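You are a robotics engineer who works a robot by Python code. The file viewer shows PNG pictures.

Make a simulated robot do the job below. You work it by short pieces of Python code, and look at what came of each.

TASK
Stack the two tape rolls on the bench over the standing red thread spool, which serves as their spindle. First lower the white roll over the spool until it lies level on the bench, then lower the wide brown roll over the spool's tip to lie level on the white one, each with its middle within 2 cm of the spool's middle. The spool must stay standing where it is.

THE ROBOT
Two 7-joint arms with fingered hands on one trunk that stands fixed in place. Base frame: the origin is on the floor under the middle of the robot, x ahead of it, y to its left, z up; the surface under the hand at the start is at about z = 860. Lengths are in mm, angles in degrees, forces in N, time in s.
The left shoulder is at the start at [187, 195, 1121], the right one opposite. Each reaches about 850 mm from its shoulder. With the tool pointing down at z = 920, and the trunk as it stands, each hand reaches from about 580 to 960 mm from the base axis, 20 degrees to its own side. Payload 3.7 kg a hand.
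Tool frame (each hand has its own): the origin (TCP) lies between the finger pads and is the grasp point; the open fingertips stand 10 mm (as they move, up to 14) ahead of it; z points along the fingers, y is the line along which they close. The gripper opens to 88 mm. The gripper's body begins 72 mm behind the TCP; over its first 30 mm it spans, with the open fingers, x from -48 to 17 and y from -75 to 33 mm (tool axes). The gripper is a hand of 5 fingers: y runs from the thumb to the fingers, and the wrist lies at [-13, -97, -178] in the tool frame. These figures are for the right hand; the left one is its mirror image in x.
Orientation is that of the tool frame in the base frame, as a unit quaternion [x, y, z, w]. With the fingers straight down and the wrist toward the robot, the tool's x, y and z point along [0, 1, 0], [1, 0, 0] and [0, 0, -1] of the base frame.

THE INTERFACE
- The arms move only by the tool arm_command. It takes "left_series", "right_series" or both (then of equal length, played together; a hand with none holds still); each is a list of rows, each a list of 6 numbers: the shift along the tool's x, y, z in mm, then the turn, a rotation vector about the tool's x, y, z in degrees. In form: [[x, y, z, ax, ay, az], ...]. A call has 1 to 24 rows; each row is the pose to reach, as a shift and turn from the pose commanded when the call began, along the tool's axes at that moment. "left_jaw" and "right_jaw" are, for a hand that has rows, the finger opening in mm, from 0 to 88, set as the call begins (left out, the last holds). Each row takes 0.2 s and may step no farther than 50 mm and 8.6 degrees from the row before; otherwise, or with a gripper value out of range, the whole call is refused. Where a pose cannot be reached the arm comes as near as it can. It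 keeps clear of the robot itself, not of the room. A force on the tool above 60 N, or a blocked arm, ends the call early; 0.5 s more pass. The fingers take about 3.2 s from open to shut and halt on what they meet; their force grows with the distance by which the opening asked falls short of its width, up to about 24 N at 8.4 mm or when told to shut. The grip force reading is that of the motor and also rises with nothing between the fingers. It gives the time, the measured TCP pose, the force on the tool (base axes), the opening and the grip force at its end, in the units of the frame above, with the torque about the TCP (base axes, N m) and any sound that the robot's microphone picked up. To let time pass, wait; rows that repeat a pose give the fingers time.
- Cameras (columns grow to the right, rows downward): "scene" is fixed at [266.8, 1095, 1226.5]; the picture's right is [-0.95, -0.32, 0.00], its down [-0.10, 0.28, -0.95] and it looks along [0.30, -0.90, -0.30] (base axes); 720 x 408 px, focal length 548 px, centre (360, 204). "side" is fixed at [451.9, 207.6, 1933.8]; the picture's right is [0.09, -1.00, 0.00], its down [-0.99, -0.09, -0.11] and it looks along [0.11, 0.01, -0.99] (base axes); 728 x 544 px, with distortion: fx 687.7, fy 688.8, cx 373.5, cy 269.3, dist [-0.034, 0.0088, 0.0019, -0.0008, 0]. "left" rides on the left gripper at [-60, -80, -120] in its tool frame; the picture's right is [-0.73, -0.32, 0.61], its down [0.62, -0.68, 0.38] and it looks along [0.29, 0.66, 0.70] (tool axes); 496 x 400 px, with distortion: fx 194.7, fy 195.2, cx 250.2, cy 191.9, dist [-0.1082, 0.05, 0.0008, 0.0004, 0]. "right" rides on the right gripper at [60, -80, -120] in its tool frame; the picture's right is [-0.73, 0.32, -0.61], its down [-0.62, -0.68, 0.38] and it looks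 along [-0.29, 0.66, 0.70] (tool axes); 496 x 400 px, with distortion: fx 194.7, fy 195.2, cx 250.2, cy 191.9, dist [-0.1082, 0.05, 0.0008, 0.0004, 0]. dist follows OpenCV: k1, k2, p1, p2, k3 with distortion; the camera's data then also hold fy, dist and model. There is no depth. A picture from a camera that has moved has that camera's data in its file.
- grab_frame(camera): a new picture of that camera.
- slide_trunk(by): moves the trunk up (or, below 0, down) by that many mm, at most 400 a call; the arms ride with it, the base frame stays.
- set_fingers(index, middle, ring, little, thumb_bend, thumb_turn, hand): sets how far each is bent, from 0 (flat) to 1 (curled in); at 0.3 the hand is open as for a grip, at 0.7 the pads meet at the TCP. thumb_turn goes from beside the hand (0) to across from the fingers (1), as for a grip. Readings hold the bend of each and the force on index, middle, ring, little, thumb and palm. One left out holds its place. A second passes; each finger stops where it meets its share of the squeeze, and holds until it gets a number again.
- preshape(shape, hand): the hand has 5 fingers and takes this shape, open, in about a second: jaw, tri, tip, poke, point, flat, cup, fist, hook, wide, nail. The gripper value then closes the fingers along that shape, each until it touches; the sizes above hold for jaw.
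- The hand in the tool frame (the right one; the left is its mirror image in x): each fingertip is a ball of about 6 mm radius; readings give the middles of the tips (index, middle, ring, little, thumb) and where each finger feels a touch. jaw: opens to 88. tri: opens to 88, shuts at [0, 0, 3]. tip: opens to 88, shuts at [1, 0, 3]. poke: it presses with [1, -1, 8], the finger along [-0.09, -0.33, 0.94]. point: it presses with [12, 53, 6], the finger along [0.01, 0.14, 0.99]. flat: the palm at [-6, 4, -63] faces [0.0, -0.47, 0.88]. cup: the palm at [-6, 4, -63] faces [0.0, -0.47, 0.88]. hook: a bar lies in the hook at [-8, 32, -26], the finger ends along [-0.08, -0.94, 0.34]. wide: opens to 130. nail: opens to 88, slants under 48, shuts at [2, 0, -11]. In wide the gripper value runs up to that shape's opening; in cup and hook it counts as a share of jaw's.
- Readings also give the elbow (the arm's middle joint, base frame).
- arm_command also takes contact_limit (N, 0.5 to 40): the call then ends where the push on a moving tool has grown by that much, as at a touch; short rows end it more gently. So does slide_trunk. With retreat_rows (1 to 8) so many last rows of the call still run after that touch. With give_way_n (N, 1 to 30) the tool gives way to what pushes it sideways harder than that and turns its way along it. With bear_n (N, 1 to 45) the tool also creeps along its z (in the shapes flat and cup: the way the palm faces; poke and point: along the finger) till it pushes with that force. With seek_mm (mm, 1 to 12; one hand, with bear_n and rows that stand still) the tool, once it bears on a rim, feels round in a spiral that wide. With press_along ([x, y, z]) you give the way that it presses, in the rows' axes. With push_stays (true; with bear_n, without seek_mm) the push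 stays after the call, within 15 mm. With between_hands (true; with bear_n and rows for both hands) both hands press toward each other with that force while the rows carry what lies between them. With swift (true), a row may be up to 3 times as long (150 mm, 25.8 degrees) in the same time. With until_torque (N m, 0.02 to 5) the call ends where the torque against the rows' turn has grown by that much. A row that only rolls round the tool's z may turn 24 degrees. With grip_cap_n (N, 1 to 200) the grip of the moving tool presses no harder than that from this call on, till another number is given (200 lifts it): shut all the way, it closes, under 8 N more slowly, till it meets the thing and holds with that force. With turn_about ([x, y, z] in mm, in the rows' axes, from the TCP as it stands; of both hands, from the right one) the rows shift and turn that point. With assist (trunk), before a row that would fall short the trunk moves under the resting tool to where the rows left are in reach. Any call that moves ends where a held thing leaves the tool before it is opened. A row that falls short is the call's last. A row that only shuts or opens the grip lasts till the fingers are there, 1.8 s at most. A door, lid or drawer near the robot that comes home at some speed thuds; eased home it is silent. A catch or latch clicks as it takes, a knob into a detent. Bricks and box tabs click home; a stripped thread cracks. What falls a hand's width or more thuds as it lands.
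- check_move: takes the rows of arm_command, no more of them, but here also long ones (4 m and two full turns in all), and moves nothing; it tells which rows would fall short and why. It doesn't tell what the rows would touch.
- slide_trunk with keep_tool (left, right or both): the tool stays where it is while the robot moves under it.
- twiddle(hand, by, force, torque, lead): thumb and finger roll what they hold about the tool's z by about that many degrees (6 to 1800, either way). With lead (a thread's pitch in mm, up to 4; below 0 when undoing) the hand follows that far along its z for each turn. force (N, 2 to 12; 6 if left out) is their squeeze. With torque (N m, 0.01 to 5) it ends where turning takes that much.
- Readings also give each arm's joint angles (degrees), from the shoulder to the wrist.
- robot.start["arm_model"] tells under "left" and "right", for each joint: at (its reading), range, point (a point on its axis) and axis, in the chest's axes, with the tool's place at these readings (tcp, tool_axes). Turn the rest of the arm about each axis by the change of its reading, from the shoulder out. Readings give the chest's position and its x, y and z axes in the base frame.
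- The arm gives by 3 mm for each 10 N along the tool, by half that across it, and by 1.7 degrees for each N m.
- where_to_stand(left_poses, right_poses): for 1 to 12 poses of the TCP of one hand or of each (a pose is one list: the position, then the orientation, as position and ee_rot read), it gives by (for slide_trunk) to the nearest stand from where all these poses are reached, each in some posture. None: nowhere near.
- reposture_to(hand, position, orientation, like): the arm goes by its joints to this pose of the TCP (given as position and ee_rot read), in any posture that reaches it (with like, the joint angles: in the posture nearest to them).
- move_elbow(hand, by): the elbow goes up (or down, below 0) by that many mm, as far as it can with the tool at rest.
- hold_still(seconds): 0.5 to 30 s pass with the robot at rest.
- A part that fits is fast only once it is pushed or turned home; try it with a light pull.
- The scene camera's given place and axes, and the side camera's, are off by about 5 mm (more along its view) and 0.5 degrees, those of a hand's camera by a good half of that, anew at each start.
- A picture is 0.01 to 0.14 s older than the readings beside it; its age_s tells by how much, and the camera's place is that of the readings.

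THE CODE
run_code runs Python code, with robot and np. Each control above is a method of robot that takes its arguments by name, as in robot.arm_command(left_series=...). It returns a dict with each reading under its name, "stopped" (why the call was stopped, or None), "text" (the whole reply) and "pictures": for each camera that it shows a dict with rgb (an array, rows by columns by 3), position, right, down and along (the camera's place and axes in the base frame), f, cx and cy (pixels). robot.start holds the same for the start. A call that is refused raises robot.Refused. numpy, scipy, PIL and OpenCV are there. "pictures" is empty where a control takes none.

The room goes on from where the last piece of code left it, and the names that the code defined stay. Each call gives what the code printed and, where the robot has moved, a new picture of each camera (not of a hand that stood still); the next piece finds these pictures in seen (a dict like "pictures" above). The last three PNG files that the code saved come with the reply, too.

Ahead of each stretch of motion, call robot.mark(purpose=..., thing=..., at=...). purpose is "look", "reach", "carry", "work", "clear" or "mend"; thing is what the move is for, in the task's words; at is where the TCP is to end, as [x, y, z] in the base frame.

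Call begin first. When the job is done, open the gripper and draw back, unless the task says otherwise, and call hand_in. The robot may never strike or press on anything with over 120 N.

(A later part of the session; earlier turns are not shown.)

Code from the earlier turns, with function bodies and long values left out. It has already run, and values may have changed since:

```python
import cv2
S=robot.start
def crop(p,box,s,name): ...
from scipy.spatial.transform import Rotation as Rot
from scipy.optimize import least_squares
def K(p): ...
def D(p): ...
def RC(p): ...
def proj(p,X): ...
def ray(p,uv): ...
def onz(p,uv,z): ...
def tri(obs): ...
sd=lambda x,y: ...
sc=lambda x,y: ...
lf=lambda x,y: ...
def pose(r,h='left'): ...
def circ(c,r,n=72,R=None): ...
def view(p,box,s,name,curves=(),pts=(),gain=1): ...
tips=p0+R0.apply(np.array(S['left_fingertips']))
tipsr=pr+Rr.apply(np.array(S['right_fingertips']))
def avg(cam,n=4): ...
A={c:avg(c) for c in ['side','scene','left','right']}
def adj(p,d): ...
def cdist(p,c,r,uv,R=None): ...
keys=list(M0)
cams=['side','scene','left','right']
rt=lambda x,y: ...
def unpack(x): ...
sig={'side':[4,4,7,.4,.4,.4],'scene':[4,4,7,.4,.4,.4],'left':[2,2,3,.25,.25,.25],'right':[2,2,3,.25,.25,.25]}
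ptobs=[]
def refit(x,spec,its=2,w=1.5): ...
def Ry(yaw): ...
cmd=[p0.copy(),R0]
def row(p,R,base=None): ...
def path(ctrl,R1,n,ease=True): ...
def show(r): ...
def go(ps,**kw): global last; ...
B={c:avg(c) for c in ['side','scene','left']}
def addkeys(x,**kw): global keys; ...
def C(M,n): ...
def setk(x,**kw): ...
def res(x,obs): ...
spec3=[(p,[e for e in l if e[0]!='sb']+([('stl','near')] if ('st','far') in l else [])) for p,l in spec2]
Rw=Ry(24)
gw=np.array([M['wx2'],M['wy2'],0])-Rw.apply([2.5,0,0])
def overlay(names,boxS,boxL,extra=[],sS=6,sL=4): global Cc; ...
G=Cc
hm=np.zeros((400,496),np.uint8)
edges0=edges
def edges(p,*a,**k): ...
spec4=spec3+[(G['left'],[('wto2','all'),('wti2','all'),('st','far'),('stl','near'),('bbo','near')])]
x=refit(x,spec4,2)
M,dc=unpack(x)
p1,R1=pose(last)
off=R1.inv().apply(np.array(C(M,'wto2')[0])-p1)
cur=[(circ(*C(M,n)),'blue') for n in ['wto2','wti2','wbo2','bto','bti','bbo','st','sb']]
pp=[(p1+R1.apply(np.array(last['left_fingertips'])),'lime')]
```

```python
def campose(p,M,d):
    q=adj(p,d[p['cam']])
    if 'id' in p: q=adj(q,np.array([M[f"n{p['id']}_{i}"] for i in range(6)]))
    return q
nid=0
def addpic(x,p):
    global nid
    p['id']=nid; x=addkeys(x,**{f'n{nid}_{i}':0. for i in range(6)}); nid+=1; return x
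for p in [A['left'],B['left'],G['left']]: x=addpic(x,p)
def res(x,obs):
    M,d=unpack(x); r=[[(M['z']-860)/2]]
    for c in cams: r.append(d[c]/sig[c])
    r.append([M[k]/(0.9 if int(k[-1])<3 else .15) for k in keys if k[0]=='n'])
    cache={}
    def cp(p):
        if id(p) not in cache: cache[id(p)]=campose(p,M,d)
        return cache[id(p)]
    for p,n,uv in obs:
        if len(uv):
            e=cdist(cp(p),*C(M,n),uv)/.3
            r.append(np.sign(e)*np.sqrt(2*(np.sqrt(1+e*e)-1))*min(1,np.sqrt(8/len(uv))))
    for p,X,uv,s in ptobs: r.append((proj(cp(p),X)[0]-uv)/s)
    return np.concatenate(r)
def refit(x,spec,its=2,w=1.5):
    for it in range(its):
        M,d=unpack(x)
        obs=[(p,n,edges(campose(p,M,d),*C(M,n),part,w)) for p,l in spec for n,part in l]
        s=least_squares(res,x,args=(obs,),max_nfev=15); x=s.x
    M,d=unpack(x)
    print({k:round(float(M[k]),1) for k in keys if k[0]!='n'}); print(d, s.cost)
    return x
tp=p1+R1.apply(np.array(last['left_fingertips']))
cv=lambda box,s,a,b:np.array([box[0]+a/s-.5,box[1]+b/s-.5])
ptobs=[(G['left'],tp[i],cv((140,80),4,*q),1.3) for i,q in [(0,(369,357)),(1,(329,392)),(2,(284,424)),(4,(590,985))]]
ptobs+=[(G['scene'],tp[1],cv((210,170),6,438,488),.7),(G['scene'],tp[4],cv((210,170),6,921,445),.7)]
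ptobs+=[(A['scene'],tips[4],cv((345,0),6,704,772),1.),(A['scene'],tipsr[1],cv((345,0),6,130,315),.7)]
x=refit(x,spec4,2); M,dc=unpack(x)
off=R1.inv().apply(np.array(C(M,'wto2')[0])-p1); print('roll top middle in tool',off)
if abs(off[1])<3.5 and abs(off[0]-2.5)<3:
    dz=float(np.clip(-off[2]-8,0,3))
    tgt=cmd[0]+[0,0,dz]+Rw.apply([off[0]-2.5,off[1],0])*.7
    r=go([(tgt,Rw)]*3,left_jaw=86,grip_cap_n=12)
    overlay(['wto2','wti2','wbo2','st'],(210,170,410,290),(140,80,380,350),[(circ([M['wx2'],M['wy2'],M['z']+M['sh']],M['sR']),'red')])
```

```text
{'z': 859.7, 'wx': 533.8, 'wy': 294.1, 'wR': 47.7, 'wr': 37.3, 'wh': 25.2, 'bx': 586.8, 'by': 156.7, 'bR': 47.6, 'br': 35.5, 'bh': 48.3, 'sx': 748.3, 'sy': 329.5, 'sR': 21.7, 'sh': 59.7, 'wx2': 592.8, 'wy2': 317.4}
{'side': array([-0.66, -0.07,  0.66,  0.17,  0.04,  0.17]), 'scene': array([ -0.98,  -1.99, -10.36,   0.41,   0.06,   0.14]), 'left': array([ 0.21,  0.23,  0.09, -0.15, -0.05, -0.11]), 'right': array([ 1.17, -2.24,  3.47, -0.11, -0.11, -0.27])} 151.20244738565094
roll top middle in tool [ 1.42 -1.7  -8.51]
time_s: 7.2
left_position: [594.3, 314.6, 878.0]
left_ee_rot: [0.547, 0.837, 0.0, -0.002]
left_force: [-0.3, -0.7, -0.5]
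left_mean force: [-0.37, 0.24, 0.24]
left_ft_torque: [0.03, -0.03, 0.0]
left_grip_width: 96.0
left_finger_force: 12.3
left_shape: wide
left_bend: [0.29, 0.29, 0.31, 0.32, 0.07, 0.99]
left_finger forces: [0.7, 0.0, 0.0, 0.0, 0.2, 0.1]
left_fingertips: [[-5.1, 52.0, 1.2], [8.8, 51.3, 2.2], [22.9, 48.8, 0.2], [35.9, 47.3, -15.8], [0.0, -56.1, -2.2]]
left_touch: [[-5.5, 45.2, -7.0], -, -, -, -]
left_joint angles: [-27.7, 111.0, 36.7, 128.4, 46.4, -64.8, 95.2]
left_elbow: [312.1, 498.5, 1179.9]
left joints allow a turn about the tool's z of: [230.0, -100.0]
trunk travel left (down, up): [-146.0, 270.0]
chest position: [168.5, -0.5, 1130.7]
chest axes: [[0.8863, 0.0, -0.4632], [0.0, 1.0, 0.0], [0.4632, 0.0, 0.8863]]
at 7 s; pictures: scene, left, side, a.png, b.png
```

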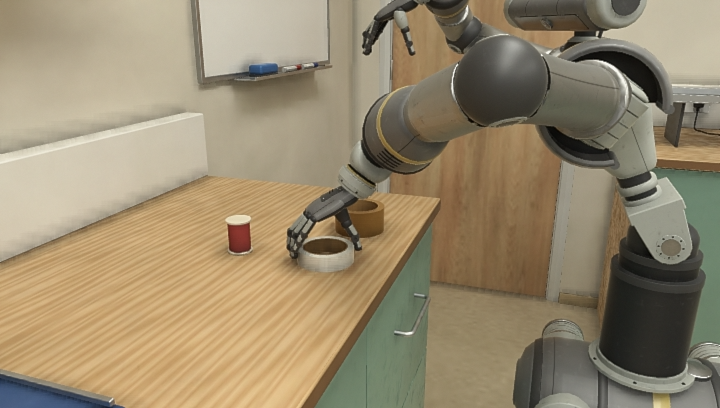

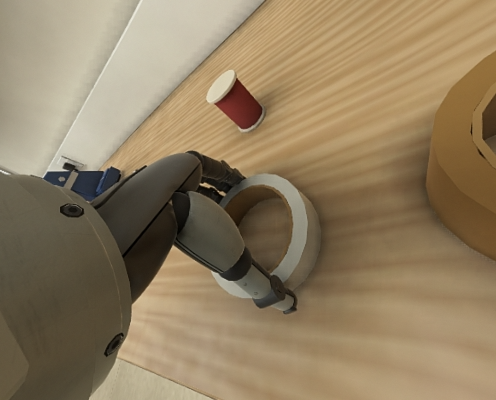

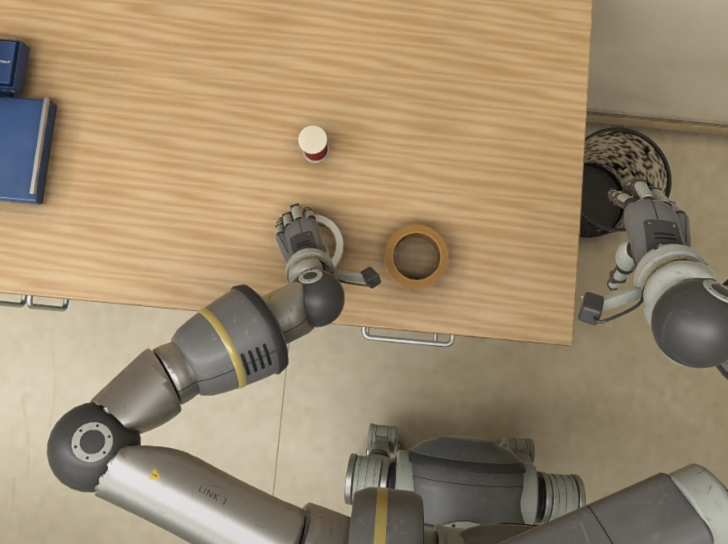

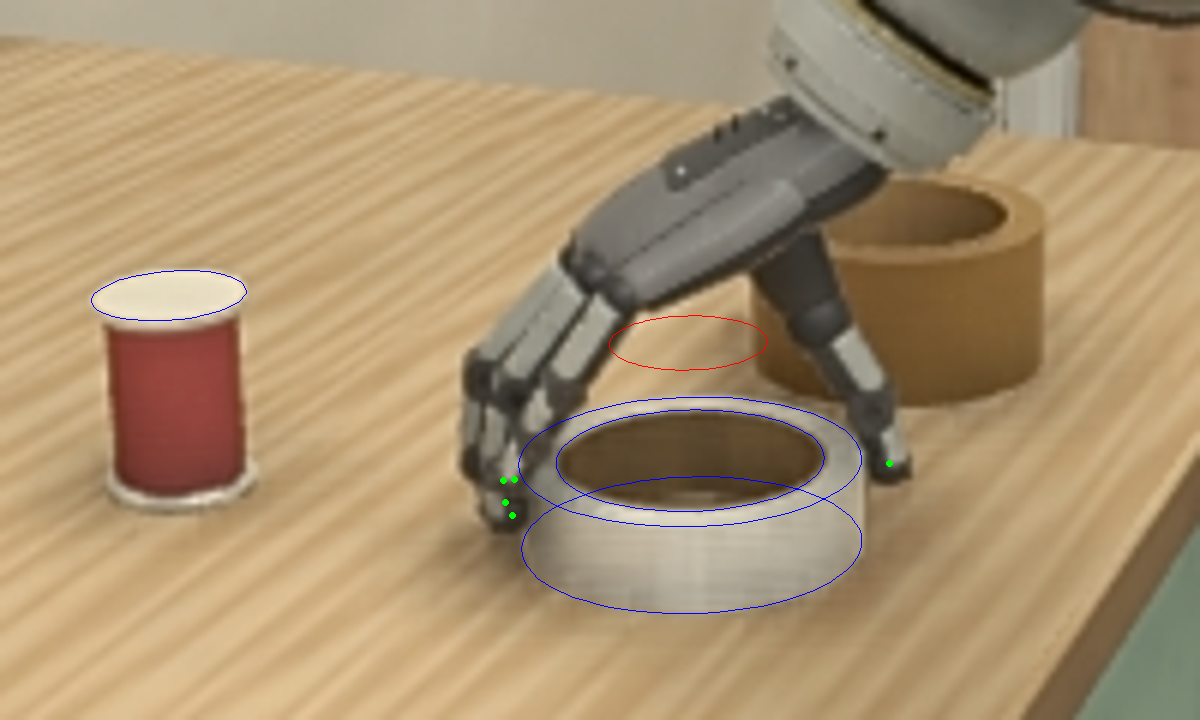

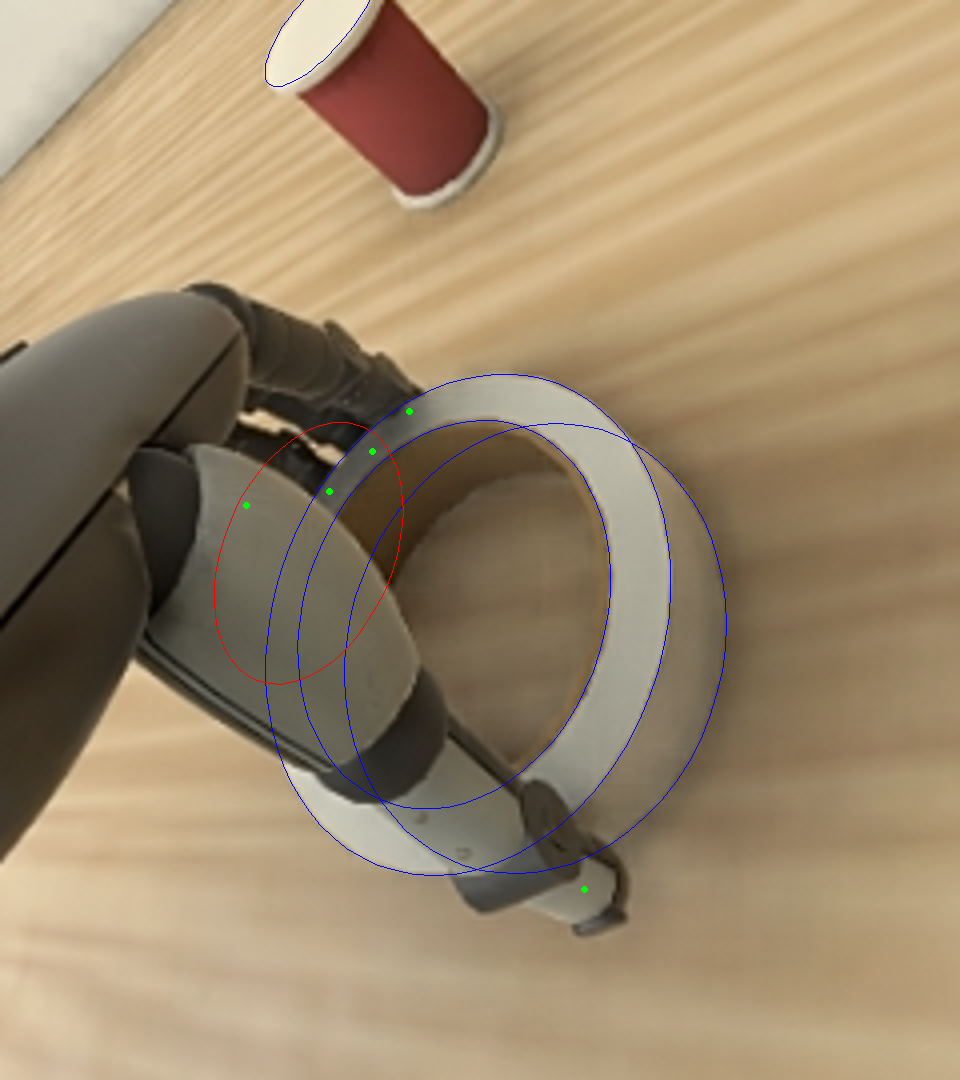

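```python
f=robot.grab_frame(camera='left'); print(f.keys()); print(f['text'])
```

```text
dict_keys(['stopped', 'text', 'taken', 'pictures'])
taken
at 7 s; pictures: none, as the robot has not moved
```

```python
r=go([(cmd[0].copy(),Rw)]*2,left_jaw=82,grip_cap_n=18)
overlay(['wto2','wti2','wbo2','st'],(210,170,410,290),(140,80,380,350),[(circ([M['wx2'],M['wy2'],M['z']+M['sh']],M['sR']),'red')])
```

```text
time_s: 8.2
left_position: [594.8, 315.1, 878.3]
left_ee_rot: [0.544, 0.839, 0.0, 0.0]
left_force: [-1.4, 0.4, 3.7]
left_mean force: [-0.14, -0.05, 2.78]
left_ft_torque: [-0.05, -0.02, -0.02]
left_grip_width: 91.0
left_finger_force: 17.8
left_shape: wide
left_bend: [0.27, 0.3, 0.33, 0.37, 0.38, 0.97]
left_finger forces: [14.9, 5.8, 1.8, 0.1, 23.2, 0.1]
left_fingertips: [[-5.1, 52.0, 1.2], [9.4, 50.3, 3.6], [23.2, 47.6, 0.9], [35.9, 42.9, -13.4], [-0.7, -51.7, 0.2]]
left_touch: [[-5.5, 46.4, -4.5], [9.0, 46.6, 2.5], [22.6, 42.9, 0.8], -, [-1.4, -47.9, -4.0]]
left_joint angles: [-27.7, 111.1, 36.9, 128.5, 46.3, -65.0, 95.8]
left_elbow: [312.1, 498.5, 1179.9]
left joints allow a turn about the tool's z of: [230.0, -100.0]
trunk travel left (down, up): [-146.0, 270.0]
chest position: [168.1, -0.7, 1130.8]
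chest axes: [[0.8865, 0.0001, -0.4627], [0.0, 1.0, 0.0002], [0.4627, -0.0002, 0.8865]]
at 8 s; pictures: scene, left, side, a.png, b.png
```

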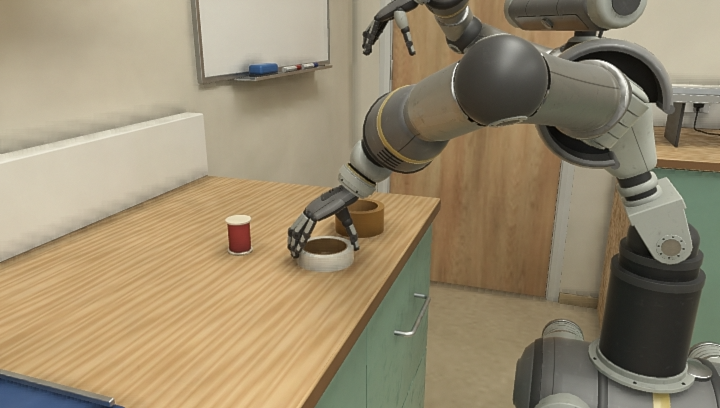

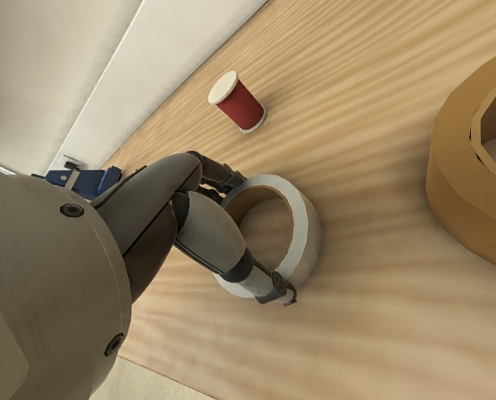

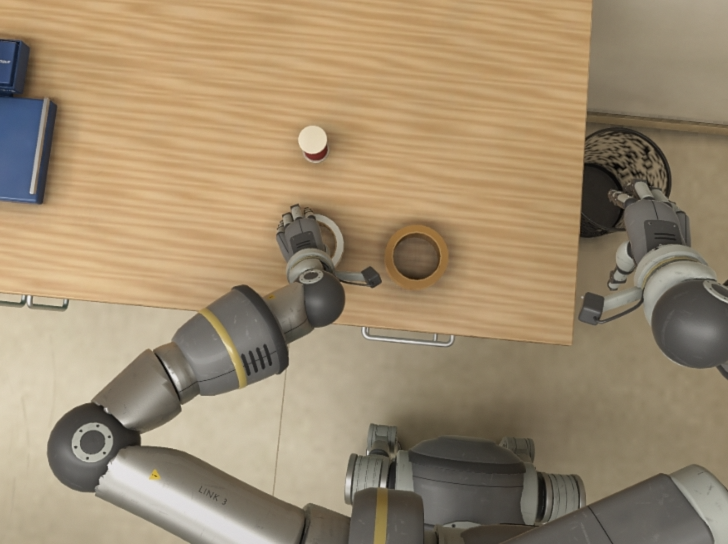

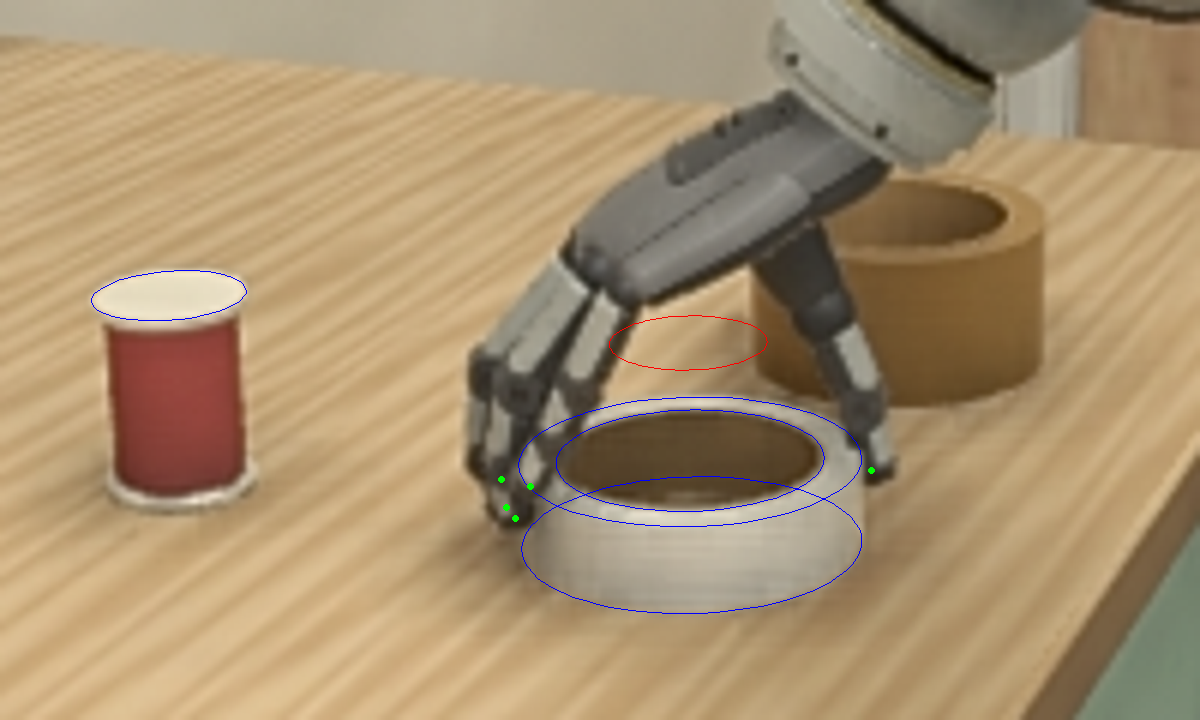

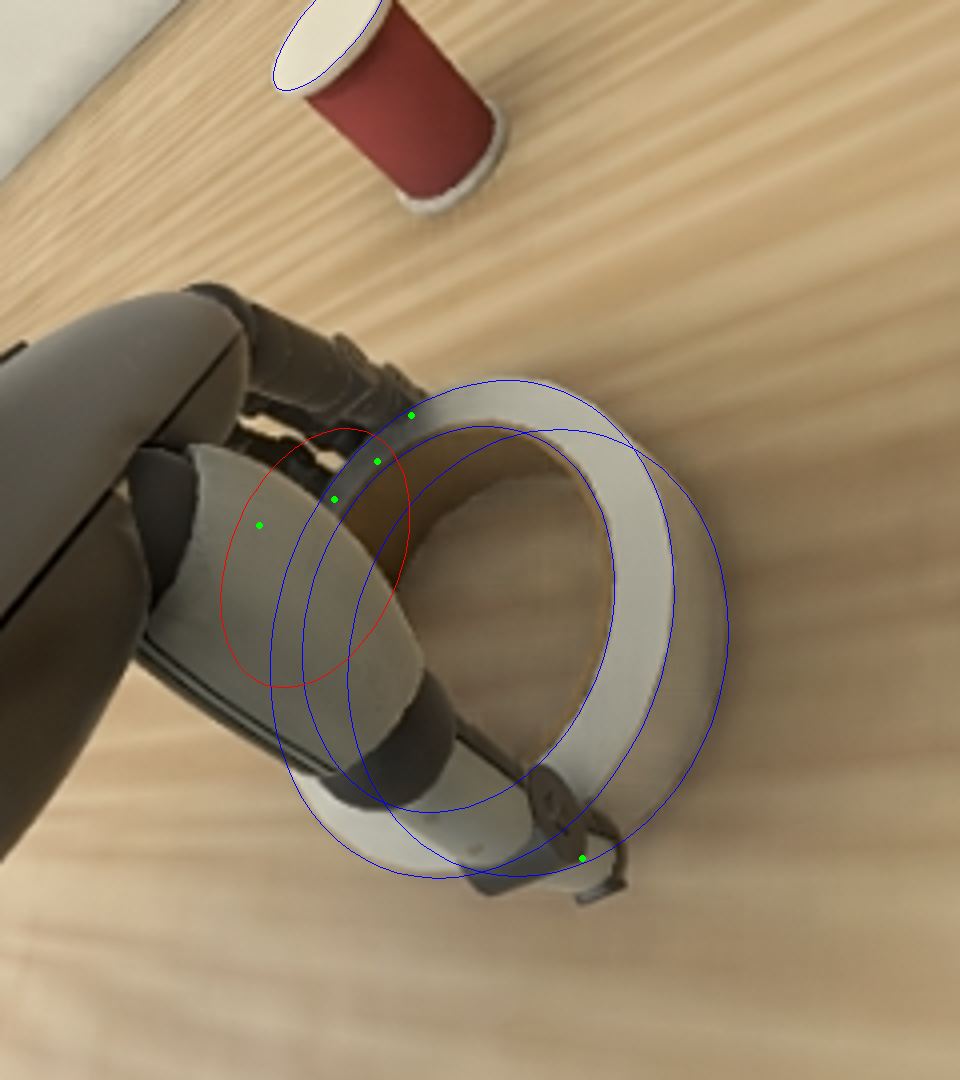

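```python
Rs=Ry(28)
sp=np.array([M['sx'],M['sy'],0])
pl=sp-Rs.apply([0.5,-1.5,0]); pl[2]=878
robot.mark(purpose='carry',thing='white roll',at=[float(v) for v in pl])
c0=cmd[0].copy()
r=go(path([c0+[0,0,107],pl+[-15,-1,130],pl+[0,0,77]],Rs,14))
p1,R1=pose(last)
ex=[(circ(p1+R1.apply([1.5,0,-6.7]),47.7),'red'),(circ(p1+R1.apply([1.5,0,18.4]),47.7),'red')]
overlay(['st','sb'],(160,120,340,270),(140,80,380,350),ex)
```

```text
time_s: 11.3
left_position: [749.4, 328.1, 953.1]
left_ee_rot: [0.516, 0.857, -0.001, 0.001]
left_force: [-0.5, 0.1, -0.8]
left_ft_torque: [0.0, -0.02, 0.04]
left_grip_width: 89.6
left_finger_force: 17.8
left_shape: wide
left_bend: [0.3, 0.3, 0.33, 0.39, 0.3, 0.97]
left_finger forces: [14.6, 7.1, 2.3, 0.0, 23.0, 0.0]
left_fingertips: [[-4.9, 50.1, 2.6], [8.7, 49.8, 2.7], [22.3, 46.7, 0.5], [36.3, 40.9, -13.4], [0.4, -53.6, 0.3]]
left_touch: [[-4.0, 45.7, -5.3], [7.8, 46.0, 2.8], [21.3, 42.9, 0.6], -, [0.0, -47.8, -2.0]]
left_joint angles: [-31.0, 131.0, 45.6, 93.6, 71.1, -57.0, 79.1]
left_elbow: [399.0, 432.3, 1226.7]
left joints allow a turn about the tool's z of: [130.0, -70.0]
trunk travel left (down, up): [-146.0, 270.0]
chest position: [168.7, -0.5, 1130.7]
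chest axes: [[0.8862, 0.0, -0.4632], [0.0, 1.0, 0.0], [0.4632, 0.0, 0.8862]]
at 11 s; pictures: scene, left, side, a.png, b.png
```

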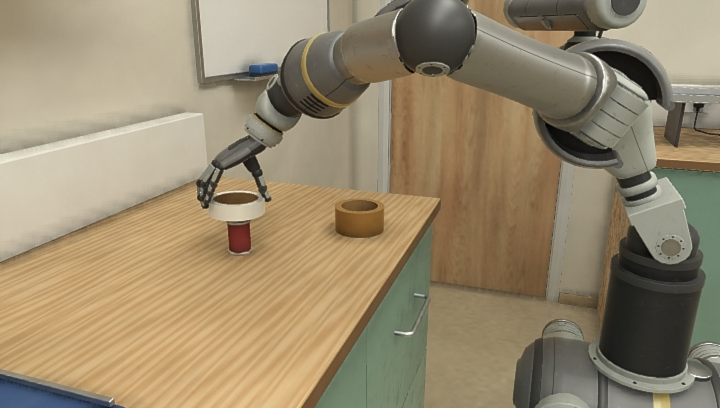

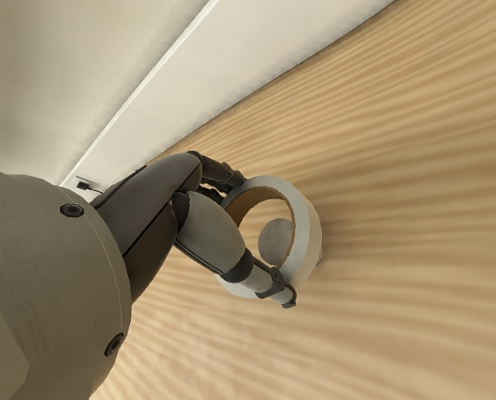

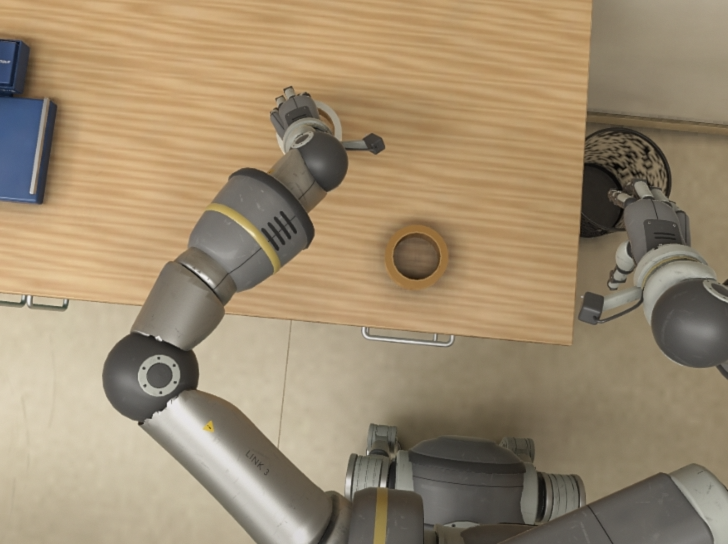

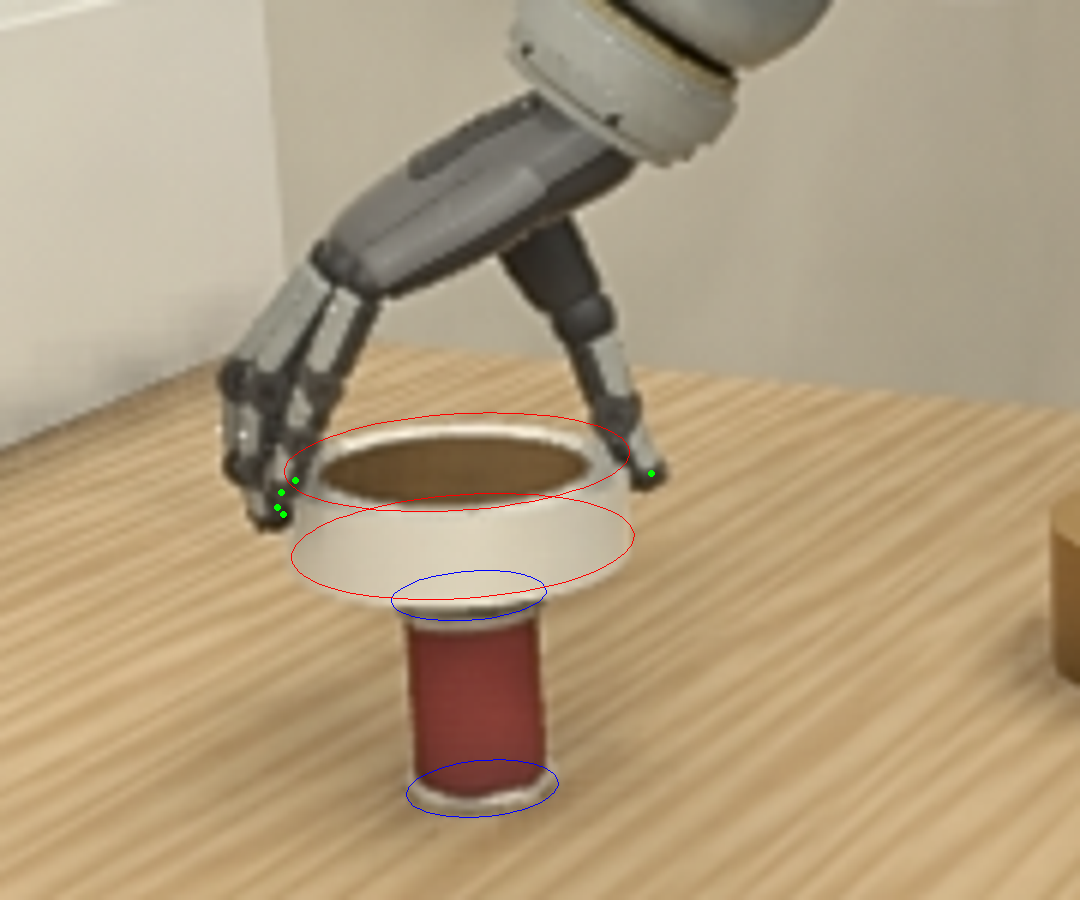

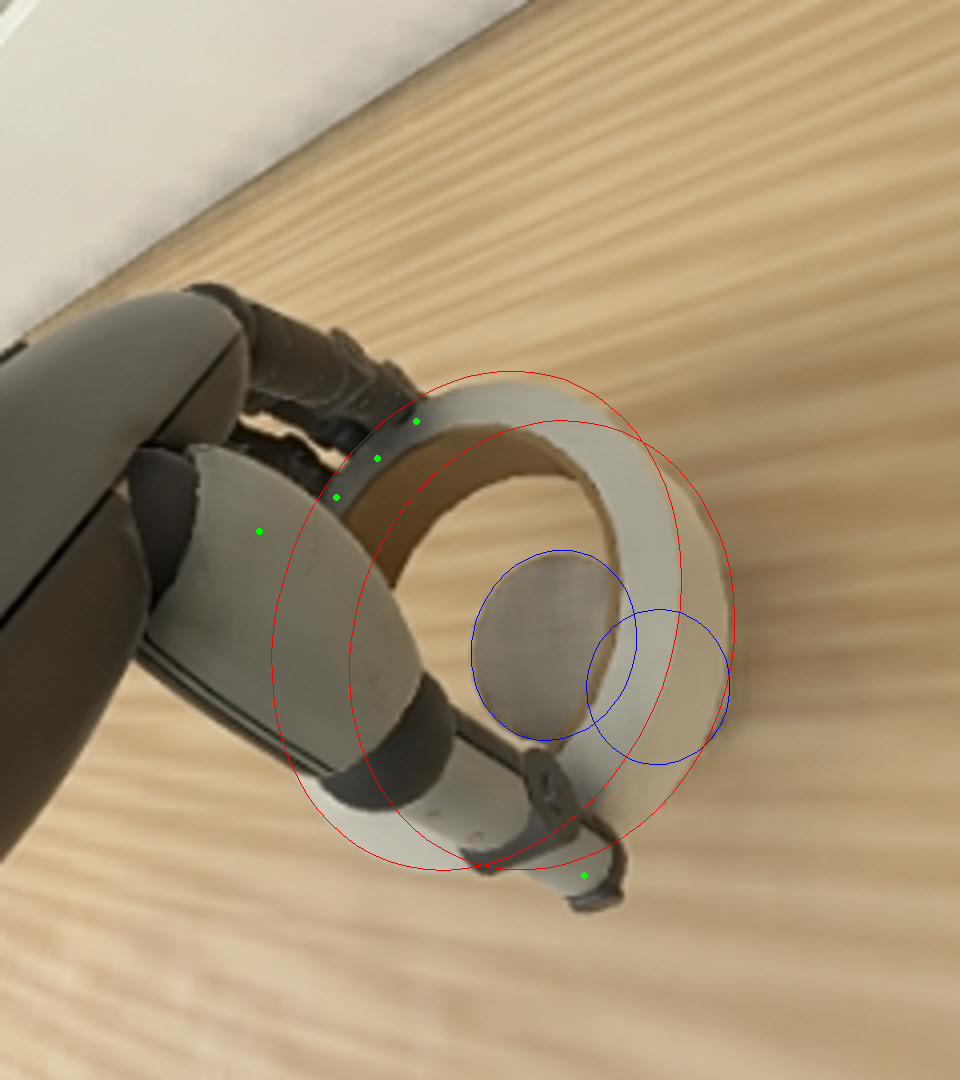

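```python
tgt=pl+Rs.apply([0.5,0.8,0]); tgt[2]=879
r=go(path([tgt],Rs,14,ease=False),contact_limit=4)
p1,R1=pose(last)
ex=[(circ(sp+[0,0,M['z']+M['wh']],47.7),'red'),(circ(sp+[0,0,M['z']],47.7),'red')]
overlay(['st'],(160,140,340,290),(140,80,380,350),ex)
```

```text
time_s: 15.2
left_position: [751.4, 330.6, 881.6]
left_ee_rot: [0.516, 0.857, -0.002, 0.0]
left_force: [0.7, -0.9, 1.1]
left_ft_torque: [-0.04, 0.08, -0.03]
left_grip_width: 88.0
left_finger_force: 17.3
left_shape: wide
left_bend: [0.3, 0.3, 0.33, 0.39, 0.3, 0.97]
left_finger forces: [14.4, 6.4, 2.9, 0.1, 23.3, 0.0]
left_fingertips: [[-4.9, 50.1, 2.6], [8.7, 49.8, 2.7], [22.3, 46.7, 0.5], [36.3, 40.9, -13.4], [0.4, -53.6, 0.3]]
left_touch: [[-5.0, 44.9, -4.3], [9.2, 46.0, 2.5], [22.2, 43.1, 1.5], -, [0.6, -48.5, -2.3]]
left_joint angles: [-39.8, 131.9, 45.0, 92.1, 63.4, -51.8, 86.0]
left_elbow: [413.3, 426.7, 1193.4]
left joints allow a turn about the tool's z of: [40.0, -70.0]
trunk travel left (down, up): [-146.0, 270.0]
chest position: [168.2, -0.5, 1130.9]
chest axes: [[0.8867, 0.0, -0.4623], [0.0, 1.0, 0.0], [0.4623, 0.0, 0.8867]]
stopped in row 14 (left hand): the force on the tool changed by as much as was asked; the commanded pose now lies on the row's line, as far along as the tool got
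at 15 s; pictures: scene, left, side, a.png, b.png
```

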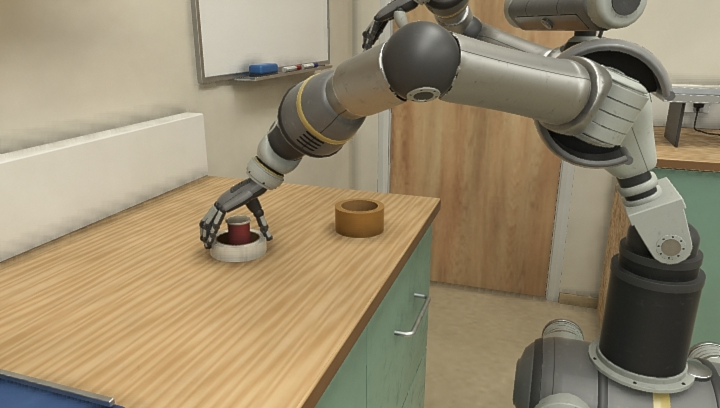

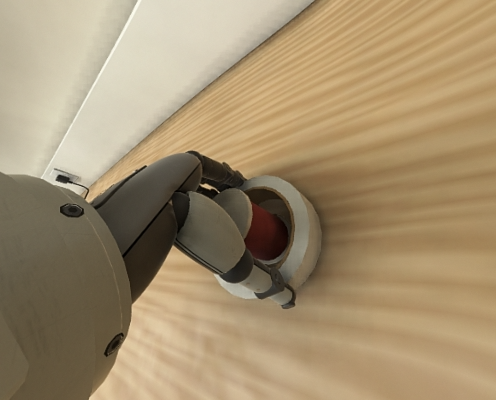

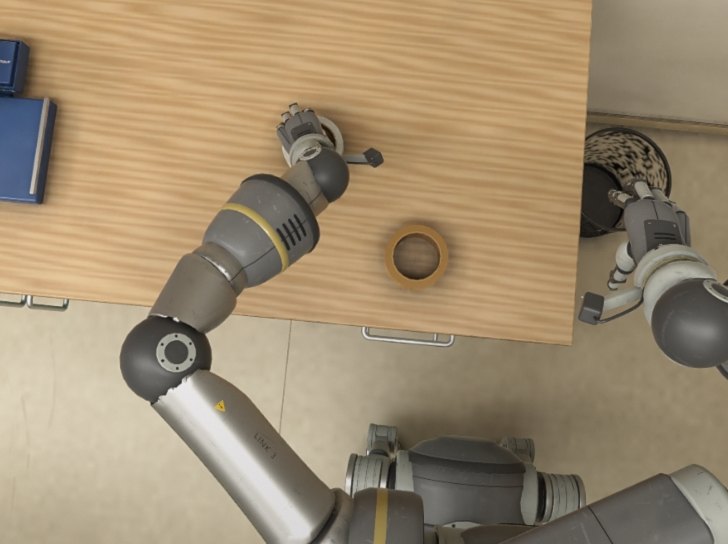

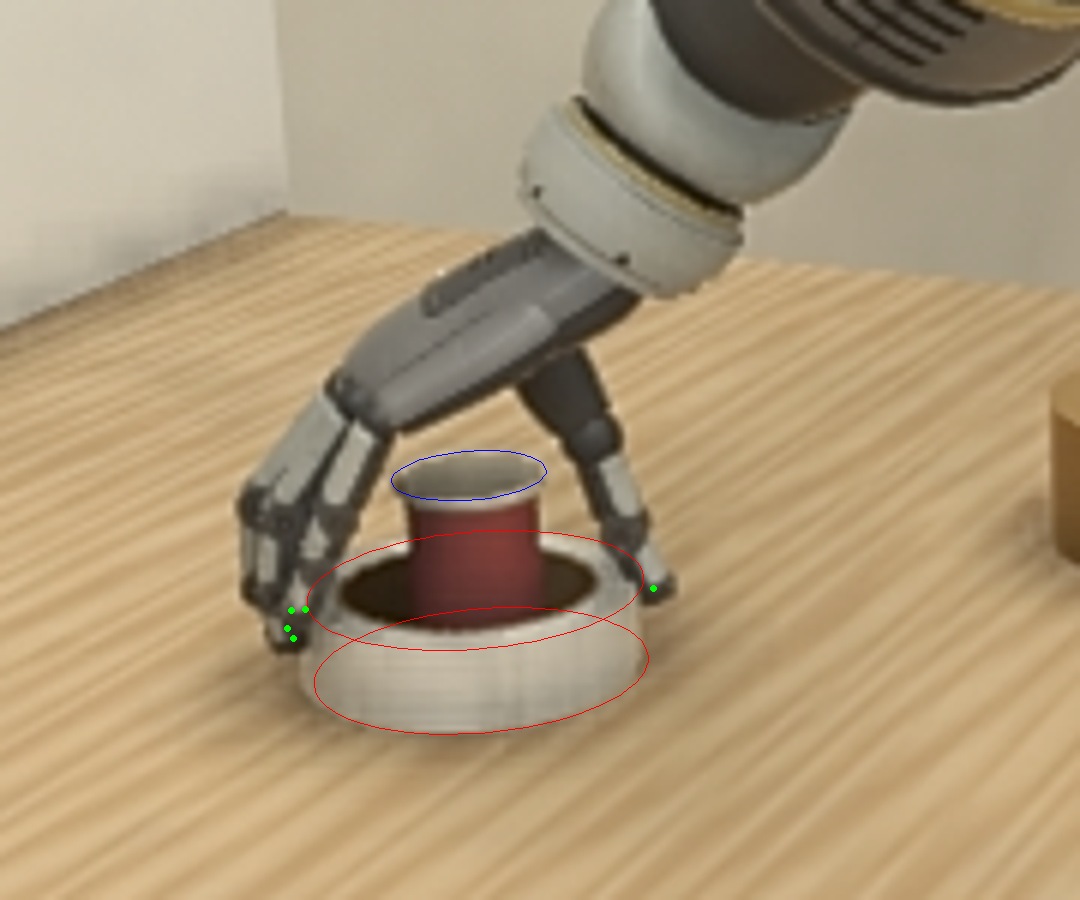

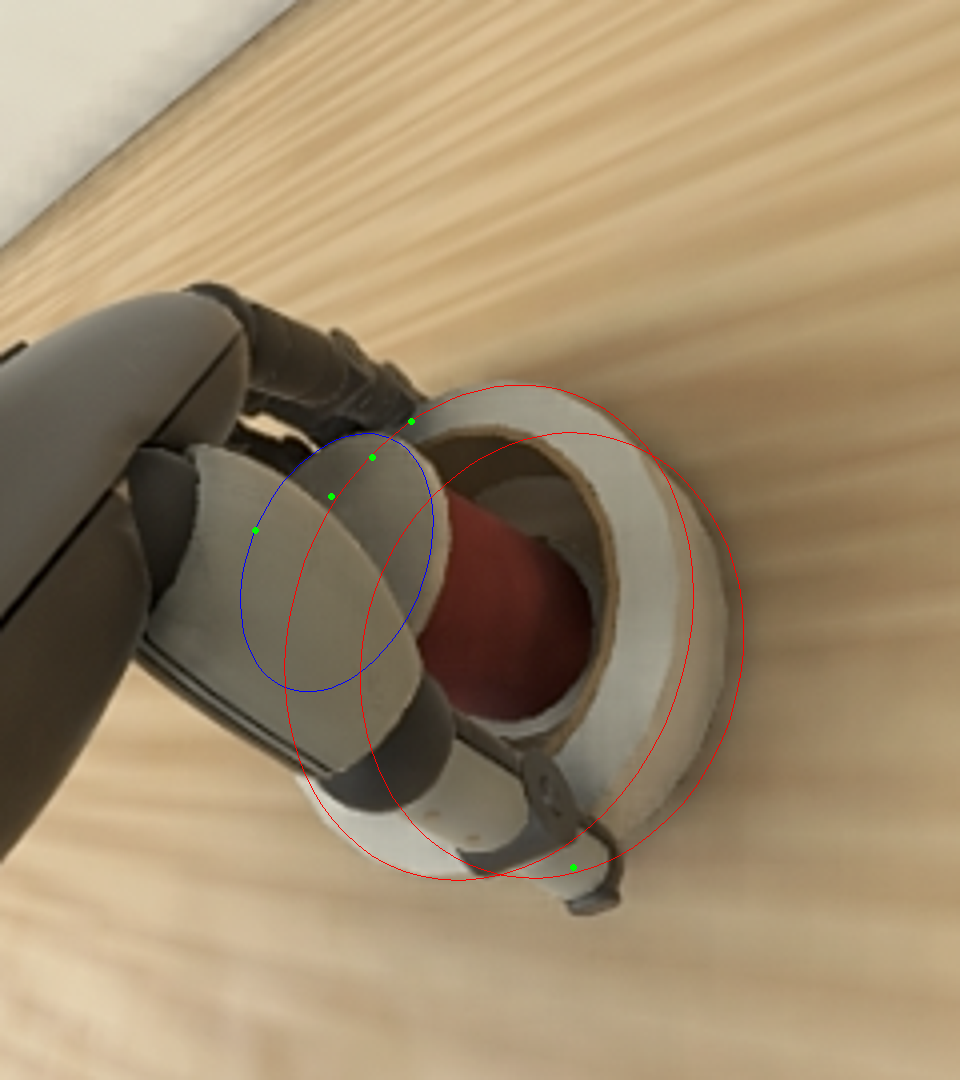

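```python
cmd[0]=np.array([tgt[0],tgt[1],881.3]); cmd[1]=Rs
c0=cmd[0].copy(); up=c0+[-3,-4,68]
robot.mark(purpose='clear',thing='white roll',at=[float(v) for v in up])
r=go([(c0,Rs)]*2+path([c0+[0,0,45],up],Rs,5),left_jaw=120)
assert not r['stopped']
Rb=Ry(5)
gb=np.array([M['bx'],M['by'],0])-Rb.apply([2.5,0,0]); gb[2]=899
robot.mark(purpose='reach',thing='brown roll',at=[float(v) for v in gb])
r=go(path([up+[-30,-35,25],gb+[12,12,85],gb+[0,0,32]],Rb,11))
overlay(['bto','bti','bbo','st'],(200,150,420,280),(140,60,400,350),sS=5)
```

```text
time_s: 18.0
left_position: [747.6, 326.2, 950.3]
left_ee_rot: [0.515, 0.857, -0.001, 0.002]
left_force: [0.5, -0.8, -0.2]
left_ft_torque: [-0.01, -0.05, 0.0]
left_grip_width: 120.6
left_finger_force: 0.0
left_shape: wide
left_bend: [0.18, 0.19, 0.16, 0.05, 0.0, 1.0]
left_finger forces: [0.1, 0.1, 0.0, 0.0, 0.0, 0.1]
left_fingertips: [[-5.2, 65.3, -8.9], [9.3, 65.8, -7.4], [23.0, 67.1, -10.5], [36.9, 61.8, -27.5], [0.2, -66.8, -7.8]]
left_joint angles: [-31.7, 130.8, 46.0, 94.5, 70.0, -57.3, 80.2]
left_elbow: [399.9, 432.4, 1224.5]
left joints allow a turn about the tool's z of: [130.0, -70.0]
trunk travel left (down, up): [-146.0, 270.0]
chest position: [168.3, -0.5, 1130.9]
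chest axes: [[0.8867, 0.0, -0.4624], [0.0, 1.0, 0.0], [0.4624, 0.0, 0.8867]]
time_s: 20.6
left_position: [587.5, 154.4, 932.4]
left_ee_rot: [0.676, 0.737, 0.0, -0.004]
left_force: [-0.2, 0.5, -0.4]
left_ft_torque: [-0.02, 0.04, 0.01]
left_grip_width: 120.6
left_finger_force: 0.1
left_shape: wide
left_bend: [0.18, 0.19, 0.16, 0.05, 0.0, 1.0]
left_finger forces: [0.0, 0.0, 0.1, 0.0, 0.0, 0.0]
left_fingertips: [[-5.2, 65.3, -8.9], [9.3, 65.8, -7.4], [23.0, 67.1, -10.5], [36.9, 61.8, -27.5], [0.2, -66.8, -7.8]]
left_joint angles: [-28.7, 133.5, 48.5, 133.7, 55.8, -64.7, 100.5]
left_elbow: [397.2, 420.8, 1243.5]
left joints allow a turn about the tool's z of: [50.0, -70.0]
trunk travel left (down, up): [-146.0, 270.0]
chest position: [168.6, 1.1, 1132.1]
chest axes: [[0.8884, -0.0001, -0.4591], [0.0, 1.0, -0.0001], [0.4591, 0.0001, 0.8884]]
at 21 s; pictures: scene, left, side, a.png, b.png
```

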